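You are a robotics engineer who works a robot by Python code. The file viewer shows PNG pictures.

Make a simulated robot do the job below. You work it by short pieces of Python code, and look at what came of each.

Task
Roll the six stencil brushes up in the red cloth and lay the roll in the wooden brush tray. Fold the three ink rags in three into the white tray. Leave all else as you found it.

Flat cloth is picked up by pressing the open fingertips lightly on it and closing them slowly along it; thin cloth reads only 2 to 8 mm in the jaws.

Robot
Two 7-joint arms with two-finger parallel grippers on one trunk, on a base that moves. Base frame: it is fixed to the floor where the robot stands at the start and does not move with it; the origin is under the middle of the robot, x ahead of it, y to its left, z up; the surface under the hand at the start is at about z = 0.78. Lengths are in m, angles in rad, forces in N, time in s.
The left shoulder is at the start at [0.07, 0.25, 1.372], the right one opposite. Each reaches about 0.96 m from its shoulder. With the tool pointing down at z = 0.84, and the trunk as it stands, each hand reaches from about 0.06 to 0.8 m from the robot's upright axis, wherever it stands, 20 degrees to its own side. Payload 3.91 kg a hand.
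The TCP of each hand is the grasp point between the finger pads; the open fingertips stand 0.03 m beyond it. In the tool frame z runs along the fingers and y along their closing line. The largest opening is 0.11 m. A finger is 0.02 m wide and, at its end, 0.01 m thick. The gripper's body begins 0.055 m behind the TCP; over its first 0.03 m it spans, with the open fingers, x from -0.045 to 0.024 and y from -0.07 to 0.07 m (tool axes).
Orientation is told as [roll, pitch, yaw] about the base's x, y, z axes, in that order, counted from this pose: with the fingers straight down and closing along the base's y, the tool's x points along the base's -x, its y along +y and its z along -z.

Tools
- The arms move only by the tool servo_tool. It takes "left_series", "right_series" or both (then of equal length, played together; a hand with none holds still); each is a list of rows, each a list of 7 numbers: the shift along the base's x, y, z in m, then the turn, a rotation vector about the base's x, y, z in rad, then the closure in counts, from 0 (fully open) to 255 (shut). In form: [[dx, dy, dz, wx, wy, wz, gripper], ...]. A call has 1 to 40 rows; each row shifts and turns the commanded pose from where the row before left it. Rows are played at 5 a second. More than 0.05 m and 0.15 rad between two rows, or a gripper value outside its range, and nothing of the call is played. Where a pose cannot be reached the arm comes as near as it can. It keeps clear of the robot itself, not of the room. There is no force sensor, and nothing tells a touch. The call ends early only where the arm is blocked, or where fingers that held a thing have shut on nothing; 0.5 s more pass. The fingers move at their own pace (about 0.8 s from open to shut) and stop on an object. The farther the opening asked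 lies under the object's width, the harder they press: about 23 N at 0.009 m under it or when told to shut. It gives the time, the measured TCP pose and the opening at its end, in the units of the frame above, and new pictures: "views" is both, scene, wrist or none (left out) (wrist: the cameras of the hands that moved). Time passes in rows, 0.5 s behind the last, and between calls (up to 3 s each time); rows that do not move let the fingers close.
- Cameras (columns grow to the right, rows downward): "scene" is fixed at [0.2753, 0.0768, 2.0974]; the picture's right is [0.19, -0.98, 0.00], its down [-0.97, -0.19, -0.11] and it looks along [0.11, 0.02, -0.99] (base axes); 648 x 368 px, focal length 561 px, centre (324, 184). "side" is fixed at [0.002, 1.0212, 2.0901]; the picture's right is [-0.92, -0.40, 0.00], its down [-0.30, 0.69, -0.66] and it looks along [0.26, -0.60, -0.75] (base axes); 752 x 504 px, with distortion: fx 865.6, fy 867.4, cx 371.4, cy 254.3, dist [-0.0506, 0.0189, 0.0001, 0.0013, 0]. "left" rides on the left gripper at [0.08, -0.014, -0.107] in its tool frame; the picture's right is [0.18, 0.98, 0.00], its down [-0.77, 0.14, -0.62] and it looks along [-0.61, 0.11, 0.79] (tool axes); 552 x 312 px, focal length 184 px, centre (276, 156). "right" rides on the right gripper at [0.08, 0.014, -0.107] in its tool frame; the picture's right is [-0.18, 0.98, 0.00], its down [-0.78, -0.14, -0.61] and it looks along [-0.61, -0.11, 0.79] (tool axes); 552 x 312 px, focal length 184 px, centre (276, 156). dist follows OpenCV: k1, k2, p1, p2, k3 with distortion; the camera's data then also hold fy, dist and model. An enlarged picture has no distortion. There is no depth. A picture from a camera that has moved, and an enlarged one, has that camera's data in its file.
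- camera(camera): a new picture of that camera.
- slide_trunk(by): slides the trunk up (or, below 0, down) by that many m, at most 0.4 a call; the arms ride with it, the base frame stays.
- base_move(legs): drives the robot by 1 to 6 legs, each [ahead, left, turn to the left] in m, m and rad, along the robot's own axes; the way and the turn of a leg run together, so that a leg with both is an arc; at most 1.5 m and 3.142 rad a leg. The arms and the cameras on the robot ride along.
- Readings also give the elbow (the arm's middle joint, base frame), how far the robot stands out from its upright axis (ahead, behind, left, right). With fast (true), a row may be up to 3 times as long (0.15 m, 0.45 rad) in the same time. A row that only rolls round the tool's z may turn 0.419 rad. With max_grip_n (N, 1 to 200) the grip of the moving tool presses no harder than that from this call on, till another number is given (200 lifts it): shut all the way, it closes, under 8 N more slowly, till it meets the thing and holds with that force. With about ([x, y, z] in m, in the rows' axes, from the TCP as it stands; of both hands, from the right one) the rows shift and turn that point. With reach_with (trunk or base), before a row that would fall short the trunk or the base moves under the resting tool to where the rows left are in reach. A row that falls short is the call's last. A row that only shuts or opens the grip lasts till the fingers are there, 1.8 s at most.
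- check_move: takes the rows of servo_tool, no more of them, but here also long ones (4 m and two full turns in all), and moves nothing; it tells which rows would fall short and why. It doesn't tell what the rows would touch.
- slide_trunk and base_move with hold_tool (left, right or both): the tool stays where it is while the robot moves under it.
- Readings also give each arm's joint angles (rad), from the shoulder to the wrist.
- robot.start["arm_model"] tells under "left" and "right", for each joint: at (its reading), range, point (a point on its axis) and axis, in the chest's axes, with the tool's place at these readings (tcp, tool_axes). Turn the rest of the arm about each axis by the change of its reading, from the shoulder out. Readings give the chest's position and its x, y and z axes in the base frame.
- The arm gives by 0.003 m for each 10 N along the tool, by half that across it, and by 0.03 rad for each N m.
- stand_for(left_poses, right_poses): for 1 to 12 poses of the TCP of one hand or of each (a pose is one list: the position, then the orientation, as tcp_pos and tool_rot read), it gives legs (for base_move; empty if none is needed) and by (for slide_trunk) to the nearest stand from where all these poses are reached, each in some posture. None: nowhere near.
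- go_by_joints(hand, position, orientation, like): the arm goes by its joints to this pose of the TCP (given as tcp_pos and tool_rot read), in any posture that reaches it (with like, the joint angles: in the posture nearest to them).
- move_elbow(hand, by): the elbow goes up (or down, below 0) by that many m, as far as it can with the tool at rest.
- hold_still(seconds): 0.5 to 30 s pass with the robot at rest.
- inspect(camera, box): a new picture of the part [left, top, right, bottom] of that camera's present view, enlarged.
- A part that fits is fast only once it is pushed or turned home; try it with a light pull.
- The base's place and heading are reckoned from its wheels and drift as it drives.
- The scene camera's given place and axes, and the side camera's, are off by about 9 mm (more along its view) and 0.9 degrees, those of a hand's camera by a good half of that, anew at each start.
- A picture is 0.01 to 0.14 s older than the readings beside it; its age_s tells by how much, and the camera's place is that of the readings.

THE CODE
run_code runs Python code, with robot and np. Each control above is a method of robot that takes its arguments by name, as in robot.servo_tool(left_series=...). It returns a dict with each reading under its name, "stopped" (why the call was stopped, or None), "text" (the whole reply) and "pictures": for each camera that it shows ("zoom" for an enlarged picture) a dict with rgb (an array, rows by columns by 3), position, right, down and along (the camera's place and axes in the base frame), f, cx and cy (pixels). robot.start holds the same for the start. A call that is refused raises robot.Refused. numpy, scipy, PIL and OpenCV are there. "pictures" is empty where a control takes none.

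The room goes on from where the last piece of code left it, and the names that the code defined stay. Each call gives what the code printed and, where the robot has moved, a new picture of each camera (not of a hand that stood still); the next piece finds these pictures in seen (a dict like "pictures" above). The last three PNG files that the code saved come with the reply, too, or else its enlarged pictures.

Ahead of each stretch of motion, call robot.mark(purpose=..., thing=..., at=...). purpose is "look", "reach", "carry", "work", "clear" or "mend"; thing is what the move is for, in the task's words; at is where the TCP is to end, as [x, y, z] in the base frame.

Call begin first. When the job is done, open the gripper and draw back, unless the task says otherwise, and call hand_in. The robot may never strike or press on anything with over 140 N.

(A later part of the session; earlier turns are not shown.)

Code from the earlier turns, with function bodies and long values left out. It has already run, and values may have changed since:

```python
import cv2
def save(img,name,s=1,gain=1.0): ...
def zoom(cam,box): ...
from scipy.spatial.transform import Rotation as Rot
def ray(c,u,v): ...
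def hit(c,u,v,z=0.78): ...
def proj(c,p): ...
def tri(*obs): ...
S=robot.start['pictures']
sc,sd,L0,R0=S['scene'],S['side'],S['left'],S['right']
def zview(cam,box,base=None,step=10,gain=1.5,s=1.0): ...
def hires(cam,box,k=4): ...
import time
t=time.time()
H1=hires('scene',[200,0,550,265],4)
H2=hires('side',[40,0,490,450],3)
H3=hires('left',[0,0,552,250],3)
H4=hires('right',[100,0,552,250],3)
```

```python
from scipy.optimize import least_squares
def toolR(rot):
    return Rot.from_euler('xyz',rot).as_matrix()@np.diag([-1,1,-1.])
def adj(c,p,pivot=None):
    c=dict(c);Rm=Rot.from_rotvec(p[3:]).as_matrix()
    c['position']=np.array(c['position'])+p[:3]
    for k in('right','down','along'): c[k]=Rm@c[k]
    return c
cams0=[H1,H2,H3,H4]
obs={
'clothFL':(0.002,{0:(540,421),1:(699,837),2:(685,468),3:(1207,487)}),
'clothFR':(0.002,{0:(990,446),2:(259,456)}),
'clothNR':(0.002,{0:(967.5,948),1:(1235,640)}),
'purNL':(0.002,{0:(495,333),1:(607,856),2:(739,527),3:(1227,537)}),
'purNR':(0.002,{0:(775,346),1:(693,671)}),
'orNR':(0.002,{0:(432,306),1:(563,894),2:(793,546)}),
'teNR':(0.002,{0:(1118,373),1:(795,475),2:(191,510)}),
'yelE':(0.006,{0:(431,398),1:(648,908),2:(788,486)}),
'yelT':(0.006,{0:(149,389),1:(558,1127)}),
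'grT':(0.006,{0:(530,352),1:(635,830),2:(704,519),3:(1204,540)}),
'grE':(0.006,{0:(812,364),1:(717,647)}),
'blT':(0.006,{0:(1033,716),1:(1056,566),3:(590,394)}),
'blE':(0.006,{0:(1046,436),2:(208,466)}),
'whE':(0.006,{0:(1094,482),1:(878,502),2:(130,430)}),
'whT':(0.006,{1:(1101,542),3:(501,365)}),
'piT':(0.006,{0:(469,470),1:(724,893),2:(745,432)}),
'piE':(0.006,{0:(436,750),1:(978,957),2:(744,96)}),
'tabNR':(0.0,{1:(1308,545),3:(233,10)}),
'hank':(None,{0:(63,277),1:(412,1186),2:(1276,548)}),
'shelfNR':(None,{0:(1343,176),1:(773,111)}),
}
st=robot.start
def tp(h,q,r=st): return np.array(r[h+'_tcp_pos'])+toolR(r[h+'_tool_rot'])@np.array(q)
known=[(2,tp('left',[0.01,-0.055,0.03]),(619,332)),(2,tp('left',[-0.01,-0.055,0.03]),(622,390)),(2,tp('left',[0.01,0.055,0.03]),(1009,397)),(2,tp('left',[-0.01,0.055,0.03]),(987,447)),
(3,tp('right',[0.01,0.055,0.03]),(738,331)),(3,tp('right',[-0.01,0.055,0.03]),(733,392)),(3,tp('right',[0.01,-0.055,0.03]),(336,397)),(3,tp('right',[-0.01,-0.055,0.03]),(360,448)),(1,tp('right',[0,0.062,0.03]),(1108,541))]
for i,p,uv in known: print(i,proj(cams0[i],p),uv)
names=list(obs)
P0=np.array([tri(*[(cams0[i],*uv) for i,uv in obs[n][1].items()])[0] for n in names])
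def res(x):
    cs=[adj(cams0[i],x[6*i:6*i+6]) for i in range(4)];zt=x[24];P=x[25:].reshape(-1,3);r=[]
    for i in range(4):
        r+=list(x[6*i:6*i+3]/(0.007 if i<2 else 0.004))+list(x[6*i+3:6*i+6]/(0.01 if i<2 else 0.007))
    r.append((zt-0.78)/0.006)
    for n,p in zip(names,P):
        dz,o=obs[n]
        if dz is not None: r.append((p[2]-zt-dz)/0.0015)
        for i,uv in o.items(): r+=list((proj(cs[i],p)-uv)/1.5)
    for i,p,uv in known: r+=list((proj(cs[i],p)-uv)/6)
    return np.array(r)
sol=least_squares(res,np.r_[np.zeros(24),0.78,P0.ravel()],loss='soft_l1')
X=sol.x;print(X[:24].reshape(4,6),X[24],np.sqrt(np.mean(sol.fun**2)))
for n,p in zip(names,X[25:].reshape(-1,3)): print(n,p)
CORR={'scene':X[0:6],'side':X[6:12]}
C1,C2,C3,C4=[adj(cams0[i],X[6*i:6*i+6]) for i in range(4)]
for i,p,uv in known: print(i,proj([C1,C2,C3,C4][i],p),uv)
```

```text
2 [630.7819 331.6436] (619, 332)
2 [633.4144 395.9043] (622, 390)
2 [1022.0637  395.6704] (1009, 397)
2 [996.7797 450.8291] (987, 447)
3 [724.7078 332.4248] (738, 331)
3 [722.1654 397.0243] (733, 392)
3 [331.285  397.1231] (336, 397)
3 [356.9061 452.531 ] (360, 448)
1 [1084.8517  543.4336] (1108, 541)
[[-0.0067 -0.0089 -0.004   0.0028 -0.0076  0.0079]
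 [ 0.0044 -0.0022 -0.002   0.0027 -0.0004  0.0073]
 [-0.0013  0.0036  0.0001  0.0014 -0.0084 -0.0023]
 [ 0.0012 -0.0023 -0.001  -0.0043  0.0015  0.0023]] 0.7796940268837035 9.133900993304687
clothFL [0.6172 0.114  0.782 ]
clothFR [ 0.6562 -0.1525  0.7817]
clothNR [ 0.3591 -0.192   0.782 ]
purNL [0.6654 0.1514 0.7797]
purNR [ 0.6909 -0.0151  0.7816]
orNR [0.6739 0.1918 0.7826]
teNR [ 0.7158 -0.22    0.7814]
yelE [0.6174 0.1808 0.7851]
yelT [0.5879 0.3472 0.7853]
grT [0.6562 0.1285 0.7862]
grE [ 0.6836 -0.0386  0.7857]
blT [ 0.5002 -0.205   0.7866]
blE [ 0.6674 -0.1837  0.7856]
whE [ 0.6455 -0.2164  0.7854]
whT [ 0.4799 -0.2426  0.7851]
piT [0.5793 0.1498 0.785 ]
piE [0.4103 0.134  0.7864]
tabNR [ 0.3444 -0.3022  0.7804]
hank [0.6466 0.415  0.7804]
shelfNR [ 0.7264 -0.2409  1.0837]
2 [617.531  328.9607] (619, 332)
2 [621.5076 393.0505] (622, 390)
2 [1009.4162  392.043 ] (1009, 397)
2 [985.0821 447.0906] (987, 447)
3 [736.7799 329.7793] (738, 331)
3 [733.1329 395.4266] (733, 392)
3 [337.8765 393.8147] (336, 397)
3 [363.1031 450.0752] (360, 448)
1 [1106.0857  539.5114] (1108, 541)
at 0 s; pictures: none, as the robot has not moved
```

```python
Cs=[C1,C2,C3,C4]
for n,p in zip(names,X[25:].reshape(-1,3)):
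    print(n,{i:np.round(proj(Cs[i],p)-uv,1) for i,uv in obs[n][1].items()})
for n,a,b in [('woodNL rim',(0,93),(375,772)),('woodNR rim',(665,120),(584,383)),('whiteNL rim',(690,123),(597,368)),('whiteNR rim',(1358,151),(759,71)),('shelfNL',(3,134),(390,822)),('shelfNR',(1343,176),(773,111)),('whiteNR base',(1355,175),(761,106))]:
    print(n,tri((C1,*a),(C2,*b)))
```

```text
clothFL {0: array([ 0.2, -0.1]), 1: array([ 0.3, -0.5]), 2: array([0.8, 0.4]), 3: array([-0.2, -0.5])}
clothFR {0: array([-0. , -0.1]), 2: array([-0. , -0.1])}
clothNR {0: array([ 0.2, -0.2]), 1: array([0.2, 0.5])}
purNL {0: array([0.3, 0.4]), 1: array([-0.4,  0.4]), 2: array([-0.7, -0.3]), 3: array([0.5, 0.9])}
purNR {0: array([-0.1, -0. ]), 1: array([ 0.1, -0.1])}
orNR {0: array([ 0.3, -0.6]), 1: array([0.2, 0.4]), 2: array([ 0.1, -0.7])}
teNR {0: array([-0.1, -0. ]), 1: array([-0.6,  0.5]), 2: array([-0.7, -0. ])}
yelE {0: array([-0.1, -0.6]), 1: array([ 1. , -0.3]), 2: array([0.4, 0.2])}
yelT {0: array([-0.3,  1. ]), 1: array([-0.9, -0.6])}
grT {0: array([-0.5,  0.2]), 1: array([ 0.2, -0.5]), 2: array([0.6, 0.4]), 3: array([-0.5, -0.3])}
grE {0: array([-0. , -0.8]), 1: array([0.9, 0.3])}
blT {0: array([ 0.4, -0.4]), 1: array([-0.4,  0.3]), 3: array([-0.1, -0.7])}
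blE {0: array([0.1, 0.5]), 2: array([0.1, 0.5])}
whE {0: array([-0.1,  0.6]), 1: array([ 0.2, -1. ]), 2: array([0.4, 0.4])}
whT {1: array([ 1., -0.]), 3: array([0.3, 0.5])}
piT {0: array([-0.1, -1.4]), 1: array([ 1. , -1.5]), 2: array([ 1. , -0.6])}
piE {0: array([ 0.8, -0.5]), 1: array([-1.1,  0.7]), 2: array([ 0.1, -0.8])}
tabNR {1: array([-0.4,  1.6]), 3: array([-0.4,  0.1])}
hank {0: array([-1.2,  0.8]), 1: array([0.4, 0.6]), 2: array([-177.6,    8. ])}
shelfNR {0: array([0.1, 1.6]), 1: array([-6. , -0.5])}
woodNL rim (array([0.6285, 0.3732, 1.1155]), [0.0006, 0.0006])
woodNR rim (array([0.6786, 0.0748, 1.1144]), [0.001, 0.001])
whiteNL rim (array([0.6773, 0.0632, 1.1173]), [0.0001, 0.0001])
whiteNR rim (array([ 0.7258, -0.2353,  1.1172]), [0.0009, 0.0009])
shelfNL (array([0.6221, 0.3776, 1.084 ]), [0.0007, 0.0007])
shelfNR (array([ 0.7241, -0.2407,  1.085 ]), [0.0022, 0.0022])
whiteNR base (array([ 0.7319, -0.2468,  1.0811]), [0.0019, 0.0019])
at 0 s; pictures: none, as the robot has not moved
```

```python
a=hit(C1,63,967);b=hit(C1,1114,1010);print(a,b,np.arctan2(b[0]-a[0],a[1]-b[1]))
a2=hit(C1,3,134,1.084);b2=hit(C1,1343,178,1.084);print(a2,b2,np.arctan2(b2[0]-a2[0],a2[1]-b2[1]))
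a3=hit(C1,114,155);print(np.arctan2(a3[1]-a[1],a3[0]-a[0]))
TH=0.165
RT=Rot.from_euler('z',TH).as_matrix()
def T2B(p): return RT@np.array(p,float)
def B2T(p): return RT.T@np.array(p,float)
for n,p in zip(names,X[25:].reshape(-1,3)): print(n,B2T(p))
print('tableNL',B2T(a),'edge',B2T(b),'left far',B2T(a3))
for n,uv,z in [('wood FL rim',(106,718),1.116),('wood NL',(375,772),1.116),('wood NR',(584,383),1.116),('wood FR',(347,342),1.116),('white FL',(329,321),1.117),('white NL',(597,368),1.117),('white NR',(759,71),1.117),('white FR',(521,35),1.117),('shelfFL',(17,745),1.084),('shelfNL',(390,822),1.084),('shelfFR',(475,66),1.084),('shelfNR',(773,111),1.084)]:
    print(n,B2T(hit(C2,*uv,z)))
print('shelf lower NL',B2T(hit(C2,392,839,1.066)), 'other shelf', B2T(hit(C2,416,853,1.084)))
for n,uv in [('blackT',(120,842)),('blackE',(408,865)),('clothNL',(505,923))]: print(n,B2T(hit(C1,*uv,0.785)))
print('wall', B2T(hit(C1,1160,210)),B2T(hit(C1,1157,670)))
for h in('left','right'): print(h,B2T(st[h+'_tcp_pos']),B2T(st[h+'_elbow']))
```

```text
[0.2424 0.3216 0.78  ] [ 0.3408 -0.282   0.78  ] 0.16150882015914544
[0.6215 0.3774 1.084 ] [ 0.726  -0.2409  1.084 ] 0.1675128603503049
0.16255805923820676
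clothFL [0.6276 0.0111 0.782 ]
clothFR [ 0.6222 -0.2582  0.7817]
clothNR [ 0.3227 -0.2484  0.782 ]
purNL [0.6812 0.04   0.7797]
purNR [ 0.679  -0.1284  0.7816]
orNR [0.6963 0.0785 0.7826]
teNR [ 0.67   -0.3346  0.7814]
yelE [0.6387 0.077  0.7851]
yelT [0.637  0.2459 0.7853]
grT [0.6684 0.019  0.7862]
grE [ 0.668  -0.1503  0.7857]
blT [ 0.4598 -0.2843  0.7866]
blE [ 0.6282 -0.2908  0.7856]
whE [ 0.6012 -0.3194  0.7854]
whT [ 0.4336 -0.3181  0.7851]
piT [0.596  0.0526 0.785 ]
piE [0.4268 0.0648 0.7864]
tabNR [ 0.29   -0.3547  0.7804]
hank [0.706  0.3032 0.7804]
shelfNR [ 0.677  -0.357   1.0837]
tableNL [0.292  0.2774 0.78  ] edge [ 0.2898 -0.3341  0.78  ] left far [0.7843 0.2762 0.78  ]
wood FL rim [0.8263 0.2654 1.116 ]
wood NL [0.6803 0.2654 1.116 ]
wood NR [ 0.6819 -0.0362  1.116 ]
wood FR [ 0.8274 -0.0365  1.116 ]
white FL [ 0.8446 -0.0504  1.117 ]
white NL [ 0.6787 -0.0493  1.117 ]
white NR [ 0.6784 -0.3519  1.117 ]
white FR [ 0.8424 -0.3525  1.117 ]
shelfFL [0.8836 0.2695 1.084 ]
shelfNL [0.6764 0.2702 1.084 ]
shelfFR [ 0.8817 -0.3568  1.084 ]
shelfNR [ 0.6728 -0.357   1.084 ]
shelf lower NL [0.68   0.2673 1.066 ] other shelf [0.6559 0.2857 1.084 ]
blackT [0.3656 0.2476 0.785 ]
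blackE [0.3585 0.0789 0.785 ]
clothNL [0.3268 0.0211 0.785 ]
wall [ 0.7729 -0.3602  0.78  ] [ 0.4905 -0.3588  0.78  ]
left [0.4882 0.0972 0.953 ] [0.3358 0.4338 1.1071]
right [ 0.4038 -0.2928  0.9032] [ 0.0501 -0.3133  0.9761]
at 0 s; pictures: none, as the robot has not moved
```

```python
def hitT(c,u,v,axis,val):
    o,d=ray(c,u,v);o=B2T(o);d=B2T(d);return o+d*(val-o[axis])/d[axis]
for uv in[(479,2),(493,60)]:
    for U in(0.885,0.895,0.905): print(U,hitT(C2,*uv,0,U))
H5=hires('scene',[400,180,648,368],4)
H6=hires('side',[400,0,752,504],2)
save(H5['rgb'],'a.png',1,1.6);save(H6['rgb'],'b.png',1,1.5)
r=robot.check_move(right_series=[[0.05,0.1,-0.05,0,0,1.2,100]])
print(r)
```

```text
0.885 [ 0.885  -0.3847  1.115 ]
0.895 [ 0.895  -0.4042  1.1014]
0.905 [ 0.905  -0.4238  1.0877]
0.885 [ 0.885  -0.3906  1.0662]
0.895 [ 0.895  -0.4102  1.0519]
0.905 [ 0.905  -0.4298  1.0375]
{'stopped': None, 'text': 'every row is in reach', 'every row is in reach': '', 'pictures': {}}
at 0 s; pictures: scene, side, a.png, b.png
```

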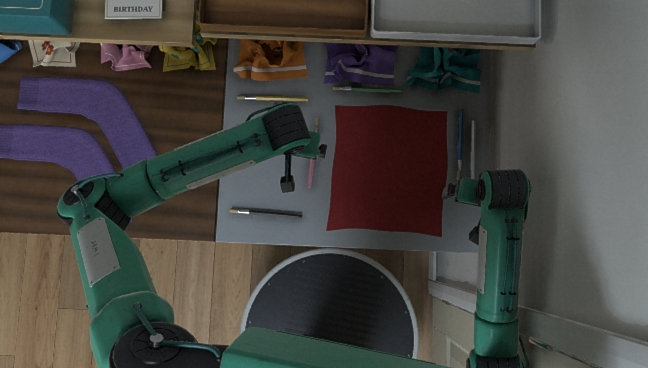

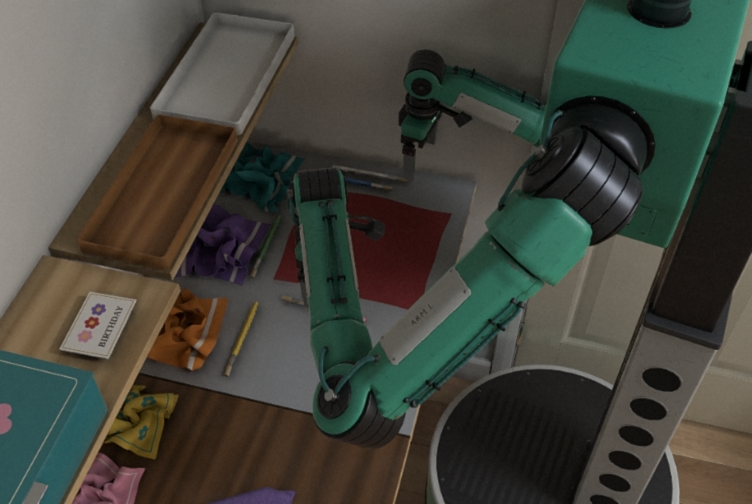

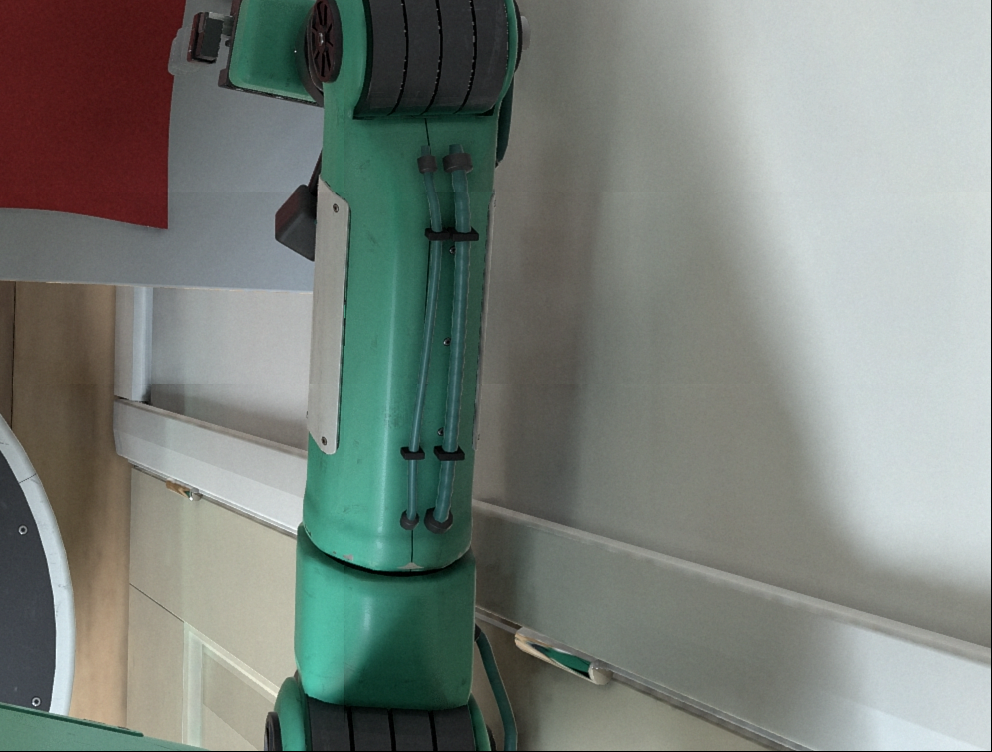

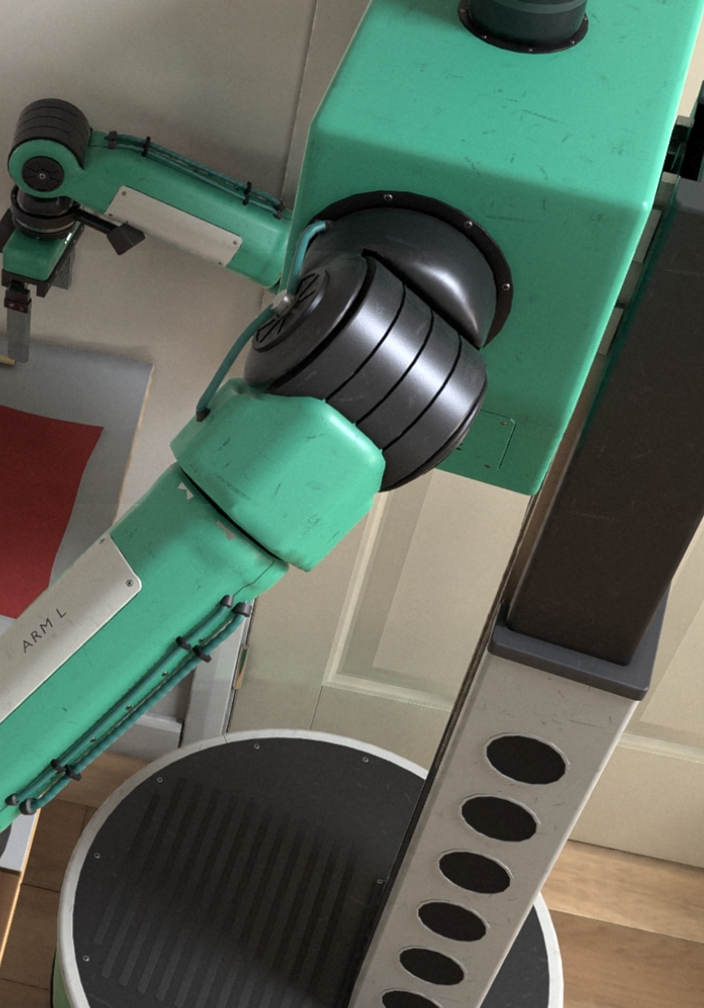

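```python
def fix(c,name):
    return adj(c,CORR[name])
C5=fix(H5,'scene');C6=fix(H6,'side')
for uv in[(116,290),(114,395),(115,452),(131,465),(128,700)]: print(B2T(hit(C5,*uv,0)))
print('skirting top',B2T(hit(C5,153,290,0.09)),B2T(hit(C5,153,290,0.12)))
print(tri((C5,183,490),(C6,240,667)),B2T(tri((C5,183,490),(C6,240,667))[0]))
print(B2T(tri((C5,150,402),(C6,186,718))[0]))
AM=robot.start['arm_model']
def fk(h,q,chest=None):
    m=AM[h];Rm=np.eye(3);t=np.zeros(3);pts=[]
    for i in range(7):
        p=np.array(m['point'][i]);a=np.array(m['axis'][i]);a=a/np.linalg.norm(a)
        pts.append(Rm@p+t)
        Ri=Rot.from_rotvec(a*(q[i]-m['at'][i])).as_matrix()
        t=t+Rm@(p-Ri@p);Rm=Rm@Ri
    tcp=Rm@np.array(m['tcp'])+t;Rt=Rm@np.array(m['tool_axes']).T
    if chest is None: chest=last
    cp=np.array(chest['chest position']);cA=np.array(chest['chest axes']).T
    return cA@tcp+cp,cA@Rt,[cA@p+cp for p in pts]
last=robot.start
for h in('left','right'):
    p,Rm,pts=fk(h,last[h+'_joint angles']);print(p,Rm,np.array(pts))
```

```text
[ 0.2911 -0.363   0.    ]
[ 0.1951 -0.3626  0.    ]
[ 0.1435 -0.3642  0.    ]
[ 0.1323 -0.3791  0.    ]
[-0.0771 -0.3792  0.    ]
skirting top [ 0.2917 -0.3792  0.09  ] [ 0.2915 -0.3732  0.12  ]
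(array([ 0.1899, -0.3457,  0.2555]), [0.0012, 0.0012]) [ 0.1305 -0.3722  0.2555]
[ 0.1902 -0.373   0.116 ]
[0.4629 0.1752 0.9548] [[-1.     -0.0044 -0.0052]
 [-0.0044  1.     -0.0044]
 [ 0.0052 -0.0043 -1.    ]] [[0.0701 0.1743 1.3722]
 [0.0701 0.2499 1.3721]
 [0.1225 0.3238 1.2935]
 [0.2598 0.4829 1.1073]
 [0.3345 0.389  1.1104]
 [0.4639 0.176  1.1448]
 [0.4636 0.1757 1.0898]]
[ 0.4449 -0.2229  0.9054] [[-1.     -0.0022  0.005 ]
 [-0.0022  1.      0.0051]
 [-0.005   0.0051 -1.    ]] [[ 0.0701 -0.1745  1.3721]
 [ 0.0701 -0.2501  1.3721]
 [ 0.0736 -0.2663  1.2533]
 [ 0.1017 -0.3008  0.9761]
 [ 0.2165 -0.277   1.0018]
 [ 0.4439 -0.2239  1.0954]
 [ 0.4442 -0.2235  1.0404]]
at 0 s; pictures: none, as the robot has not moved
```

```python
D0=np.diag([-1,1,-1.])
def ori(yaw=0,fwd=0,side=0):
    """table-frame tool orientation; degrees. fwd>0: fingers point away from robot; side>0: fingers point to the left"""
    return Rot.from_euler('y',-fwd,degrees=True).as_matrix()@Rot.from_euler('x',side,degrees=True).as_matrix()@Rot.from_euler('z',yaw,degrees=True).as_matrix()@D0
def ik_step(h,q,p,Rm,chest,n=30):
    q=np.array(q,float);rg=np.array(AM[h]['range'])
    for it in range(n):
        p0,R0_,_=fk(h,q,chest)
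        e=np.r_[p-p0,Rot.from_matrix(Rm@R0_.T).as_rotvec()*0.3]
        if np.linalg.norm(e)<3e-4: break
        J=np.zeros((6,7))
        for i in range(7):
            dq=q.copy();dq[i]+=1e-4;p1,R1,_=fk(h,dq,chest)
            J[:,i]=np.r_[p1-p0,Rot.from_matrix(R1@R0_.T).as_rotvec()*0.3]/1e-4
        d=J.T@np.linalg.solve(J@J.T+1e-4*np.eye(6),e)
        q=np.clip(q+d*min(1,0.2/np.abs(d).max()),rg[:,0],rg[:,1])
    return q,np.linalg.norm(e)
from scipy.spatial.transform import Slerp
def sim(h,poses,chest,q=None,pr=True):
    q=np.array(last[h+'_joint angles']) if q is None else q
    for n,p,Rm in poses:
        p0,R0_,_=fk(h,q,chest);p1=T2B(p);R1=RT@Rm
        sl=Slerp([0,1],Rot.from_matrix([R0_,R1]))
        for s in np.linspace(0,1,7)[1:]: q,e=ik_step(h,q,p0+(p1-p0)*s,sl(s).as_matrix(),chest)
        pts=fk(h,q,chest)[2]
        if pr: print(h,n,'q',np.round(q,2),'err %.3f'%e,'elbow',np.round(B2T(pts[3]),2))
    return q
RP=[('pair',[.53,-.297,.812],ori(0)),('place',[.53,-.118,.82],ori(90)),('green',[.668,-.066,.812],ori(90,5)),('roll0',[.53,-.18,.815],ori(90,-20)),('roll1',[.50,-.18,.815],ori(90,60)),('up',[.5,-.18,1.15],ori(90,30)),('wood',[.75,.05,1.12],ori(90,20)),('white',[.76,-.29,1.12],ori(90,25))]
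LP=[('pink',[.51,.06,.812],ori(0)),('place',[.53,-.118,.82],ori(-90)),('yel',[.638,.16,.812],ori(-90)),('roll0',[.53,-.055,.815],ori(-90,-20)),('roll1',[.50,-.055,.815],ori(-90,60)),('up',[.5,-.055,1.15],ori(-90,30)),('wood',[.75,.17,1.12],ori(-90,20)),('white',[.76,-.11,1.12],ori(-90,25,-15))]
for dv,dz in[(0.12,0.0),(0.12,0.08)]:
    ch={'chest position':np.array(last['chest position'])+T2B([0,dv,dz]),'chest axes':last['chest axes']}
    print(dv,dz);sim('right',RP,ch);sim('left',LP,ch)
# rail half width in the tool frame
Rt=toolR(st['left_tool_rot']);p0=np.array(st['left_tcp_pos'])
for uv in[(433,511),(1175,603),(388,490)]:
    o,d=ray(C3,*uv);o=Rt.T@(o-p0);d=Rt.T@d;print(o+d*(-0.055-o[2])/d[2])
print('base front',B2T(hit(C1,540,993,0.3)),B2T(hit(C1,540,993,0.25)))
```

```text
0.12 0.0
right pair q [ 0.35  0.24 -0.15  1.27  0.28 -1.59 -0.1 ] err 0.000 elbow [ 0.16 -0.25  1.01]
right place q [ 0.43  0.26 -0.68  1.38  0.46 -1.58 -1.16] err 0.000 elbow [ 0.19 -0.26  1.02]
right green q [ 0.73 -0.01 -0.7   0.77  0.42 -1.31 -1.25] err 0.000 elbow [ 0.31 -0.17  1.08]
right roll0 q [ 0.57  0.24 -0.64  1.07  0.59 -1.8  -1.32] err 0.000 elbow [ 0.24 -0.26  1.05]
right roll1 q [-0.11  0.35 -0.41  1.63 -0.27 -0.42 -0.94] err 0.000 elbow [-0.02 -0.26  0.99]
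right up q [ 0.52  0.51 -0.42  2.21  0.57 -1.88 -1.03] err 0.000 elbow [ 0.18 -0.36  1.07]
right wood q [ 1.04 -0.13 -0.72  1.05  0.4  -1.63 -1.04] err 0.000 elbow [ 0.38 -0.13  1.19]
right white q [ 0.99  0.35 -0.51  1.12  0.61 -1.49 -1.46] err 0.000 elbow [ 0.33 -0.32  1.18]
left pink q [ 0.59  0.22 -1.12  1.38  0.62 -1.49  1.13] err 0.000 elbow [0.34 0.39 1.05]
left place q [ 0.88 -0.21 -1.43  0.77  0.88 -1.28 -0.37] err 0.000 elbow [0.39 0.2  1.13]
left yel q [ 0.87  0.37 -1.36  1.12  1.   -1.24 -0.63] err 0.000 elbow [0.42 0.43 1.13]
left roll0 q [ 0.88 -0.14 -1.34  0.68  1.18 -1.44 -0.62] err 0.000 elbow [0.4  0.23 1.13]
left roll1 q [ 0.79 -0.06 -1.92  1.2  -0.17 -1.48  0.48] err 0.000 elbow [0.38 0.27 1.09]
left up q [ 1.14  0.05 -1.32  1.81  0.64 -1.95  0.05] err 0.000 elbow [0.47 0.29 1.21]
left wood q [ 1.18  0.48 -1.14  1.43  0.9  -1.55 -0.59] err 0.000 elbow [0.47 0.47 1.24]
left white q [ 1.25 -0.07 -1.15  0.89  0.81 -1.24 -0.58] err 0.000 elbow [0.48 0.25 1.25]
0.12 0.08
right pair q [ 0.38  0.21 -0.17  1.01  0.26 -1.37 -0.13] err 0.000 elbow [ 0.18 -0.24  1.09]
right place q [ 0.41  0.2  -0.67  1.14  0.41 -1.38 -1.23] err 0.000 elbow [ 0.19 -0.23  1.1 ]
right green q [ 0.89 -0.2  -0.64  0.1   0.44 -0.91 -1.42] err 0.001 elbow [ 0.35 -0.1   1.22]
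right roll0 q [ 1.42 -0.19  2.57  0.89  2.86 -0.95 -1.61] err 0.370 elbow [ 0.42 -0.14  1.38]
right roll1 q [ 1.13 -0.27  2.57  1.4   2.86  1.23 -1.3 ] err 0.145 elbow [ 0.38 -0.1   1.27]
right up q [ 2.13 -0.4   2.57  2.22  2.45  0.76 -0.57] err 0.179 elbow [ 0.37 -0.05  1.64]
right wood q [ 1.94 -0.4   2.57  1.34  1.07  0.48  1.2 ] err 0.357 elbow [ 0.4  -0.05  1.57]
right white q [ 1.75 -0.22  2.57  1.04  1.24  0.6   0.62] err 0.000 elbow [ 0.42 -0.13  1.51]
left pink q [ 0.55  0.15 -1.15  1.14  0.58 -1.3   1.06] err 0.000 elbow [0.33 0.36 1.12]
left place q [ 0.82 -0.4  -1.39  0.19  0.89 -1.02 -0.63] err 0.048 elbow [0.34 0.14 1.21]
left yel q [ 0.8   0.24 -1.35  0.83  0.98 -1.1  -0.76] err 0.000 elbow [0.4  0.38 1.18]
left roll0 q [ 0.83 -0.3  -1.3   0.28  1.14 -1.27 -0.84] err 0.011 elbow [0.37 0.18 1.2 ]
left roll1 q [ 0.65 -0.15 -1.92  0.86 -0.28 -1.29  0.56] err 0.000 elbow [0.33 0.24 1.14]
left up q [ 1.02  0.07 -1.39  1.76  0.51 -1.84  0.04] err 0.000 elbow [0.45 0.31 1.25]
left wood q [ 1.1   0.47 -1.2   1.37  0.84 -1.41 -0.58] err 0.000 elbow [0.46 0.46 1.29]
left white q [ 1.16 -0.1  -1.2   0.79  0.78 -1.1  -0.59] err 0.000 elbow [0.46 0.24 1.3 ]
[ 0.0238 -0.0532 -0.055 ]
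[ 0.0233  0.0533 -0.055 ]
[ 0.0266 -0.0578 -0.055 ]
base front [ 0.2913 -0.0093  0.3   ] [ 0.2917 -0.0102  0.25  ]
at 0 s; pictures: none, as the robot has not moved
```

```python
def show(r=None):
    r=r or last
    print('stopped',r['stopped'],'t',r.get('clock'))
    for h in('left','right'):
        print(h,'T',B2T(r[h+'_tcp_pos']),'rot',r[h+'_tool_rot'],'open',r[h+'_opening'],'elbow',np.round(B2T(r[h+'_elbow']),3),'q',r[h+'_joint angles'])
    print('chest',r['chest position'])
d=T2B([-0.008,0.12,0])
robot.mark(purpose='reach',thing='stencil brushes',at=list(np.array(st['right_tcp_pos'])+d))
t=time.time()
last=robot.base_move(legs=[[float(d[0]),float(d[1]),0]])
print(time.time()-t);print(last['text']);show()
```

```text
2.090301275253296
clock: 1.9
left_tcp_pos: [0.4392, 0.2888, 0.9528]
left_tool_rot: [-0.004, 0.009, 0.002]
left_opening: 0.11
left_joint angles: [0.588, 0.665, -0.993, 1.965, 0.859, -1.707, 1.028]
left_elbow: [0.2339, 0.5969, 1.1081]
right_tcp_pos: [0.419, -0.1103, 0.9031]
right_tool_rot: [0.003, 0.002, 0.0]
right_opening: 0.11
right_joint angles: [0.03, 0.136, -0.176, 1.95, 0.154, -1.948, 0.229]
right_elbow: [0.073, -0.1871, 0.9758]
trunk travel left (down, up): [-0.807, 0.133]
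robot x, y, heading: [-0.0238, 0.114, -0.003]
stands out: [0.52, 0.29, 0.57, 0.36]
chest position: [-0.0232, 0.1139, 1.3717]
chest axes: [[1.0, -0.0031, -0.0028], [0.0031, 1.0, -0.0001], [0.0028, 0.0001, 1.0]]
stopped None t 1.9
left T [0.4807 0.2127 0.9528] rot [-0.004, 0.009, 0.002] open 0.11 elbow [0.329 0.55  1.108] q [0.588, 0.665, -0.993, 1.965, 0.859, -1.707, 1.028]
right T [ 0.3952 -0.1776  0.9031] rot [0.003, 0.002, 0.0] open 0.11 elbow [ 0.041 -0.197  0.976] q [0.03, 0.136, -0.176, 1.95, 0.154, -1.948, 0.229]
chest [-0.0232, 0.1139, 1.3717]
at 2 s; pictures: scene, right, left, side
```

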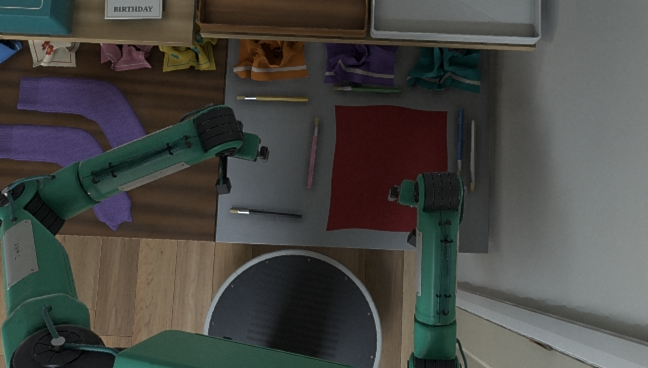

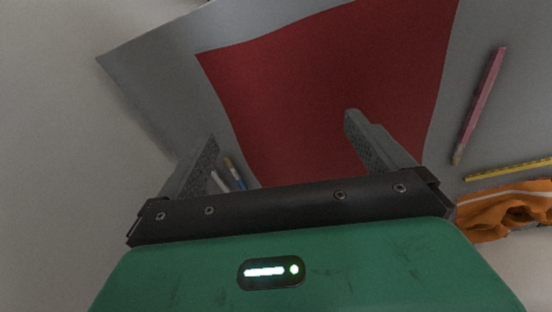

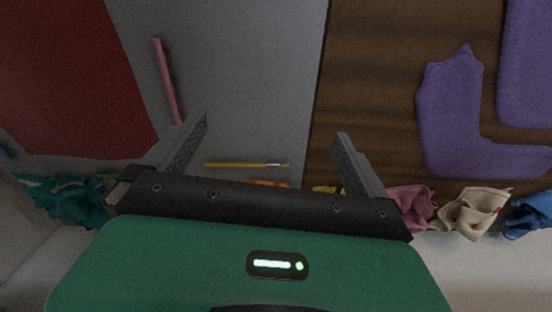

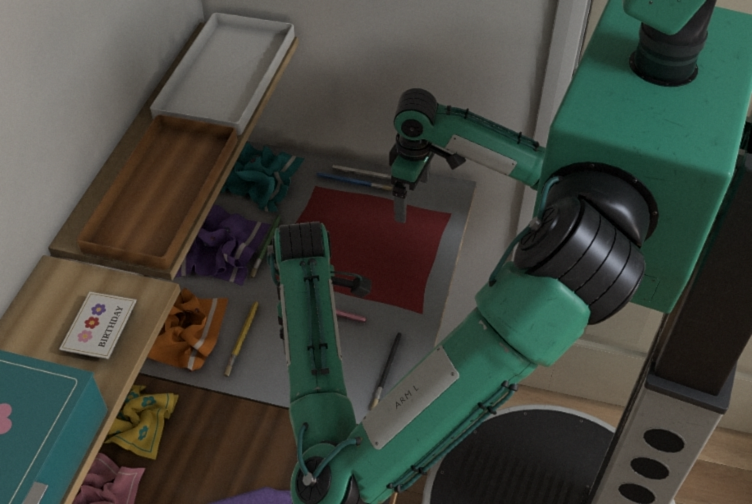

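```python
def camR(c): return np.array([c['right'],c['down'],c['along']]).T
HC={}
for n,c0,c1 in(('left',H3,C3),('right',H4,C4)):
    HC[n]=(camR(c0).T@(c1['position']-c0['position']),camR(c0).T@camR(c1))
def fix(c,name):
    if name in CORR: return adj(c,CORR[name])
    c=dict(c);Rc=camR(c);dp,dR=HC[name]
    c['position']=c['position']+Rc@dp;Rn=Rc@dR
    c['right'],c['down'],c['along']=Rn.T
    return c
def hi(cam,box,k=4): return fix(hires(cam,box,k),cam)
PTS={n:p for n,p in zip(names,X[25:].reshape(-1,3))}
PTS['clothNL']=hit(C1,505,923,0.782)
def overlay(c,pts,gain=1.6):
    im=np.clip(c['rgb']*gain,0,255).astype(np.uint8).copy()
    for n,p in pts.items():
        if (p-c['position'])@c['along']<=0: continue
        u,v=proj(c,p)
        if 0<=u<im.shape[1] and 0<=v<im.shape[0]:
            cv2.circle(im,(int(round(u)),int(round(v))),9,(0,255,0),1);cv2.putText(im,n,(int(u)+10,int(v)-8),0,0.45,(255,255,0),1)
    return im
D3=hi('left',[0,0,400,220],3);D4=hi('right',[80,0,552,220],3)
save(overlay(D3,PTS),'a.png');save(overlay(D4,PTS),'b.png')
```

```text
at 2 s; pictures: a.png, b.png
```

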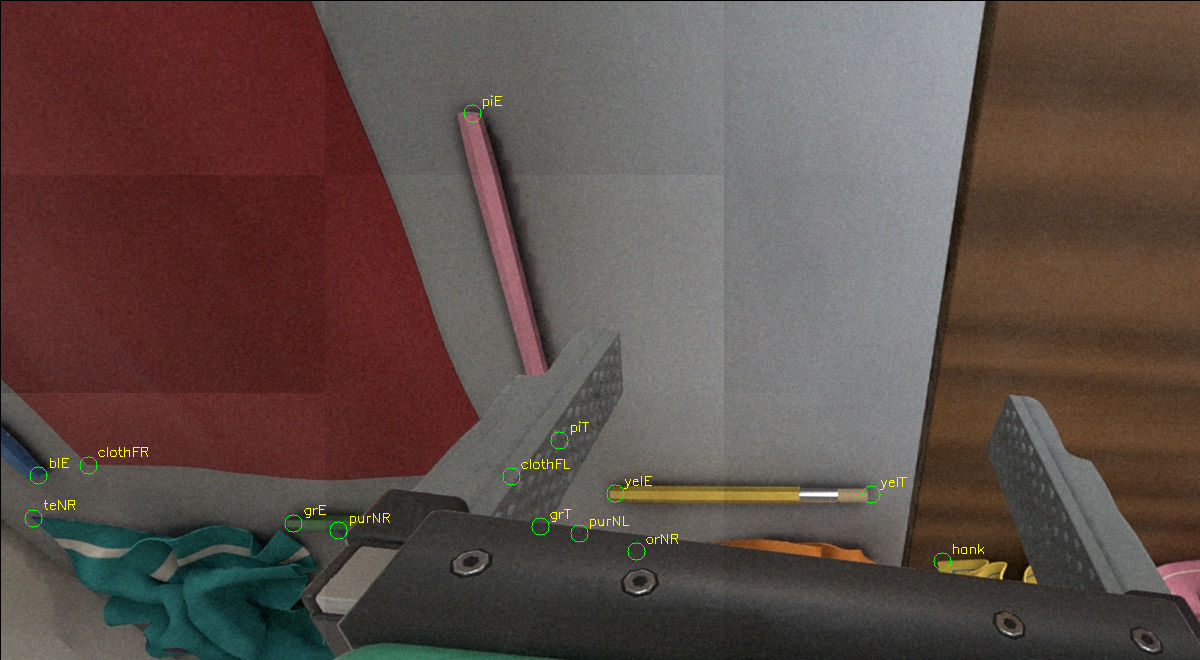

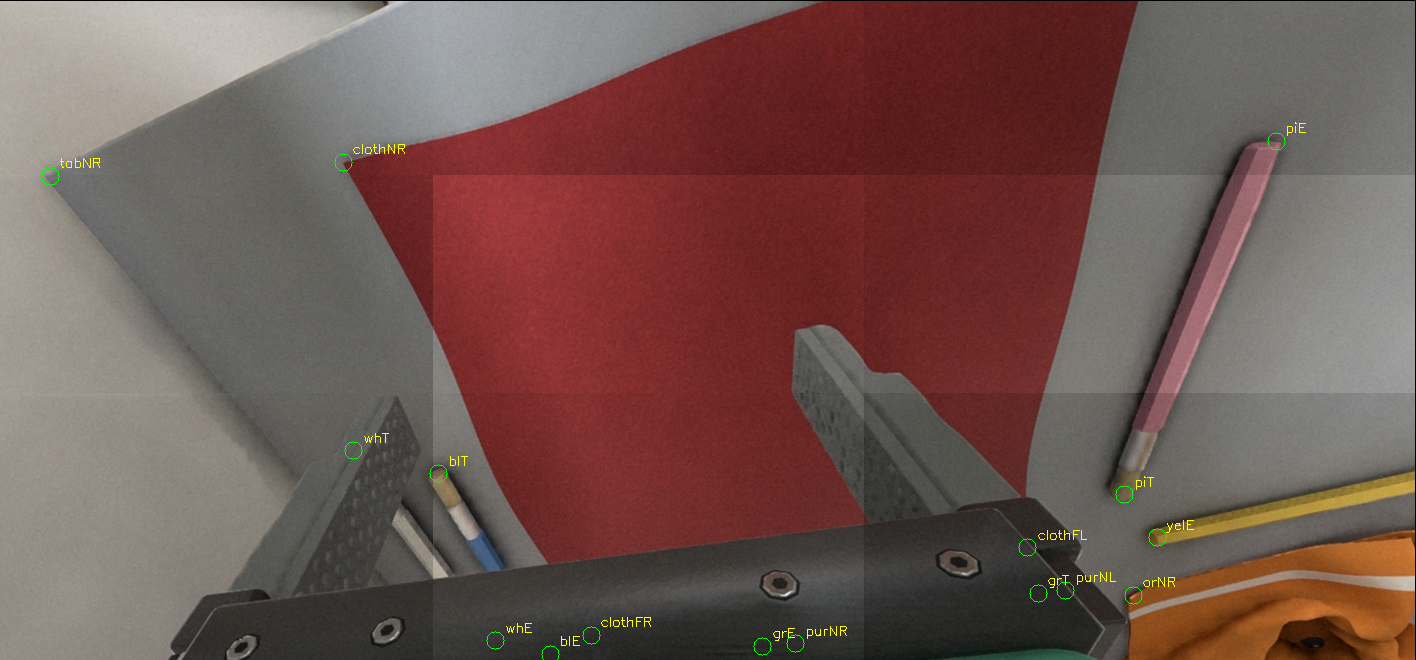

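```python
from scipy.interpolate import PchipInterpolator
KEYS=['u','v','z','yaw','fwd','side','g']
def pose_of(s):
    Rm=ori(s[3],s[4],s[5]);return np.array(s[:3])-0.03*Rm[:,2],Rm   # table frame TCP from fingertip state
def state_of(h,r=None,near=0):
    r=r or last
    Rm=RT.T@toolR(r[h+'_tool_rot']);tip=B2T(r[h+'_tcp_pos'])+0.03*Rm[:,2]
    a,b,c=Rot.from_matrix(Rm@D0).as_euler('YXZ',degrees=True)
    c=near+(c-near+180)%360-180
    return np.array([*tip,c,-a,b,r[h+'_opening']])
CMD={h:state_of(h) for h in('left','right')}
def W(n,**k): return (n,k)
def states(h,wps):
    ts=[0];ss=[CMD[h].copy()]
    for n,k in wps:
        s=ss[-1].copy()
        for a,b in k.items():
            if a=='p': s[:3]=b
            elif a[0]=='d' and a[1:] in KEYS: s[KEYS.index(a[1:])]+=b
            else: s[KEYS.index(a)]=b
        ts.append(ts[-1]+n);ss.append(s)
    f=PchipInterpolator([-1]+ts+[ts[-1]+1],np.array([ss[0]]+ss+[ss[-1]]),axis=0)
    return f(np.arange(0,ts[-1]+1))
def rows_of(S):
    out=[]
    for a,b in zip(S[:-1],S[1:]):
        pa,Ra=pose_of(a);pb,Rb=pose_of(b)
        out.append([float(x) for x in(*(RT@(pb-pa)),*(RT@Rot.from_matrix(Rb@Ra.T).as_rotvec()),int(round(np.clip(255*(1-b[6]/0.11),0,255))))])
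    return out
def tcpB(h,wps): return [round(float(x),4) for x in T2B(pose_of(states(h,wps)[-1])[0])]
LOG=[]
def go(left=None,right=None,mark=None,dry=False,quiet=False,**kw):
    global last
    SS={h:states(h,w) for h,w in(('left',left),('right',right)) if w}
    n=max(len(s) for s in SS.values())
    for h in SS: SS[h]=np.vstack([SS[h]]+[SS[h][-1:]]*(n-len(SS[h])))
    RR={h:rows_of(s) for h,s in SS.items()}
    lim=(0.15,0.45) if kw.get('fast') else (0.05,0.15)
    for h,r in RR.items():
        a=np.array(r);m1=np.linalg.norm(a[:,:3],axis=1);m2=np.linalg.norm(a[:,3:6],axis=1)
        if m1.max()>lim[0] or m2.max()>lim[1]: raise ValueError(f'{h} too fast {m1.max():.3f}@{m1.argmax()} {m2.max():.3f}@{m2.argmax()}')
    if n-1>40: raise ValueError('too many rows %d'%(n-1))
    args={h+'_series':r for h,r in RR.items()}
    c=robot.check_move(**args)['text']
    if dry or 'every row is in reach' not in c:
        print('CHECK:',c)
        for h in SS:
            q=np.array(last[h+'_joint angles']);ev=[]
            for s in SS[h][1:]:
                p,Rm=pose_of(s);q,e=ik_step(h,q,T2B(p),RT@Rm,last);ev.append(B2T(fk(h,q)[2][3])[1])
            print(' sim',h,np.round(q,2),'err %.3f'%e,'elbow v min %.3f'%min(ev))
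        if dry: return
        raise RuntimeError('not in reach')
    if mark:
        hh=mark[2] if len(mark)>2 else list(SS)[-1]
        robot.mark(purpose=mark[0],thing=mark[1],at=[round(float(x),4) for x in T2B(pose_of(SS[hh][-1])[0])])
    last=robot.servo_tool(**args,**kw)
    for h in SS: CMD[h]=SS[h][-1].copy()
    LOG.append((dict(CMD),{k:v for k,v in last.items() if k!='pictures'}))
    if last['stopped'] or not quiet: rep(list(SS))
    if last['stopped']: print(last['text']); raise RuntimeError('stopped: '+str(last['stopped']))
def rep(hs=('left','right')):
    for h in hs:
        s=state_of(h,near=CMD[h][3])
        print(f"t={last['clock']} {h} tip",s[:3],'ang',np.round(s[3:6],1),'open',s[6],'err mm',np.round((s[:3]-CMD[h][:3])*1000,1),'elbow',np.round(B2T(last[h+'_elbow']),2),'q',np.round(last[h+'_joint angles'],2),'chest',last['chest position'][2])
print(CMD)
Lw=[W(7,p=[0.511,0.058,0.825],yaw=-4.1,fwd=0,side=0,g=0.036)]
Rw=[W(7,p=[0.53,-0.299,0.825],yaw=-1.3,fwd=0,side=0,g=0.066)]
t=time.time()
go(Lw,Rw,mark=('reach','stencil brushes'),max_grip_n=8);print(time.time()-t)
D3=hi('left',[140,40,420,220],4);D4=hi('right',[140,40,420,220],4)
save(D3['rgb'],'a.png',1,1.5);save(D4['rgb'],'b.png',1,1.5)
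```

```text
{'left': array([ 0.4804,  0.2127,  0.9228, -9.3389, -0.546 , -0.1425,  0.11  ]), 'right': array([ 0.3951, -0.1775,  0.8731, -9.4538, -0.0848,  0.1884,  0.11  ])}
t=4.4 left tip [0.5104 0.0592 0.8268] ang [-4.2  0.   0.1] open 0.0735 err mm [-0.6  1.2  1.8] elbow [0.35 0.4  1.06] q [ 0.63  0.26 -1.12  1.49  0.67 -1.58  1.1 ] chest 1.3723
t=4.4 right tip [ 0.5295 -0.2994  0.8245] ang [-1.4  0.   0.3] open 0.0735 err mm [-0.5 -0.4 -0.5] elbow [ 0.16 -0.26  1.02] q [ 0.37  0.24 -0.13  1.36  0.28 -1.7  -0.06] chest 1.3723
2.6777310371398926
at 6 s; pictures: scene, right, left, side, a.png, b.png
```

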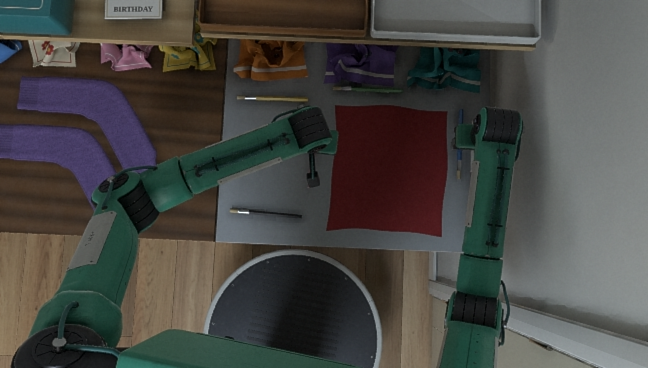

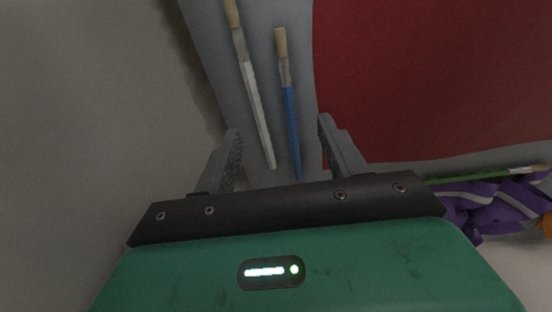

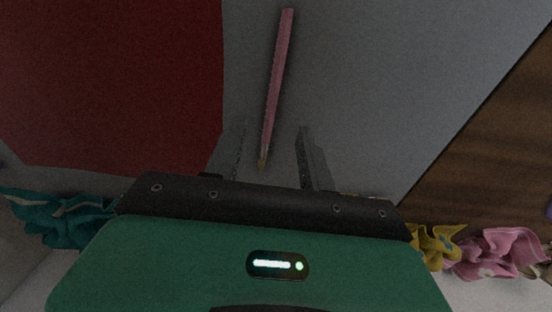

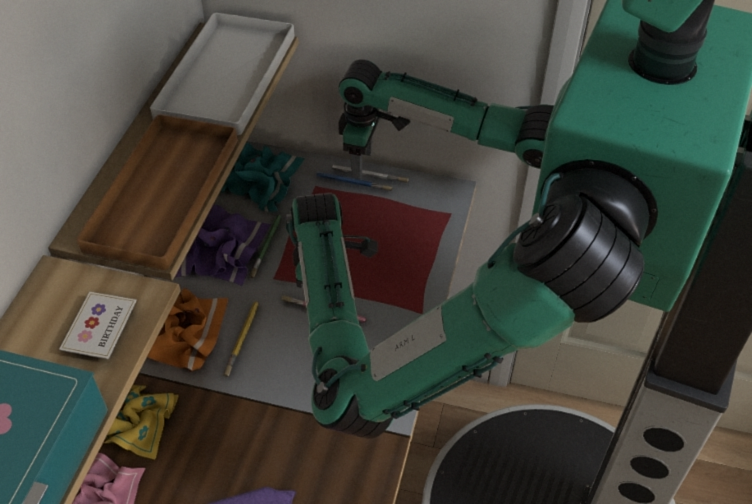

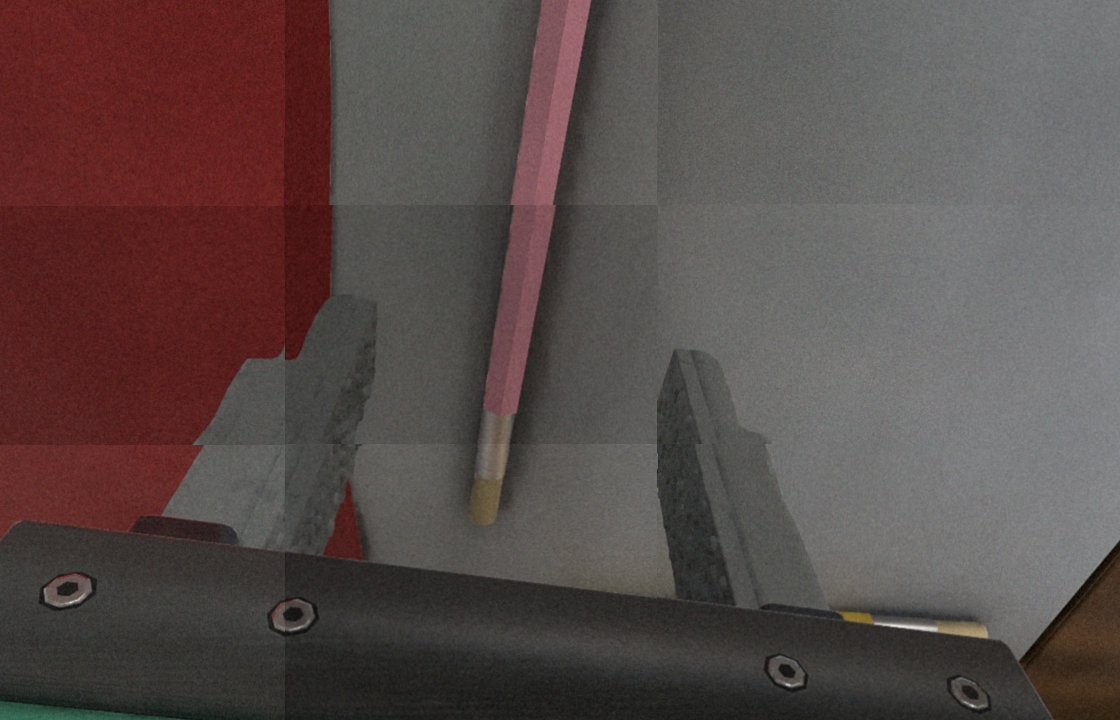

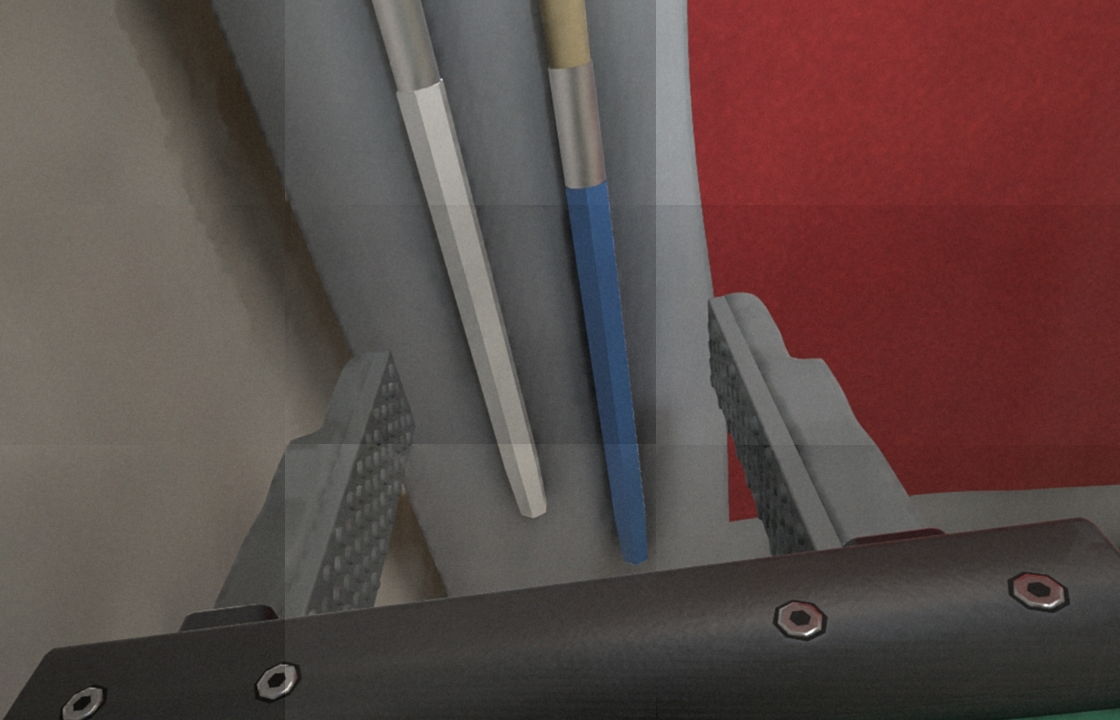

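```python
D3=hi('left',[180,0,380,200],4);D4=hi('right',[180,0,380,200],4)
save(np.hstack([overlay(D3,PTS),overlay(D4,PTS)]),'a.png')
print(robot.camera(camera='left')['text'])
```

```text
taken
at 6 s; pictures: a.png
```

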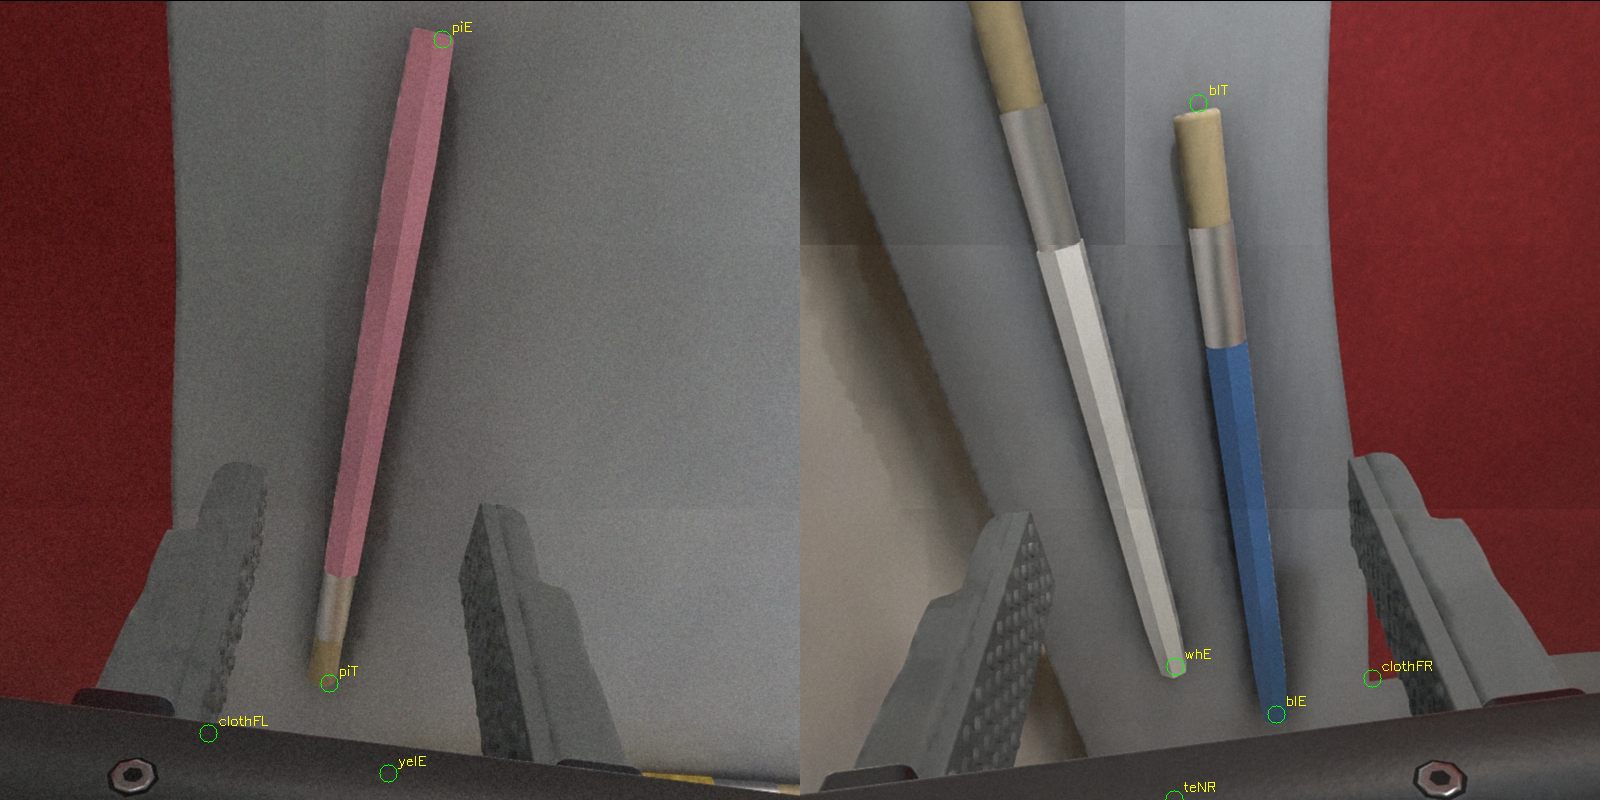

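```python
go([W(4,p=[0.511,0.0555,0.7815]),W(1,g=0.036),W(4,g=0)],[W(4,p=[0.532,-0.300,0.7825]),W(1,g=0.066),W(4,g=0)],mark=('reach','stencil brushes'))
D3=hi('left',[180,0,380,200],4);D4=hi('right',[180,0,380,200],4)
save(np.hstack([D3['rgb'],D4['rgb']]),'a.png',1,1.5)
```

```text
t=20.6 left tip [0.5096 0.056  0.7825] ang [-4.1 -0.2  0.1] open 0.0103 err mm [-1.4  0.5  1. ] elbow [0.34 0.39 1.05] q [ 0.6   0.23 -1.13  1.38  0.64 -1.48  1.06] chest 1.3723
t=20.6 right tip [ 0.5308 -0.2997  0.7829] ang [-1.4  0.2  0.2] open 0.0213 err mm [-1.2  0.3  0.4] elbow [ 0.16 -0.26  1.01] q [ 0.36  0.23 -0.15  1.26  0.27 -1.59 -0.08] chest 1.3723
at 22 s; pictures: scene, right, left, side, a.png
```

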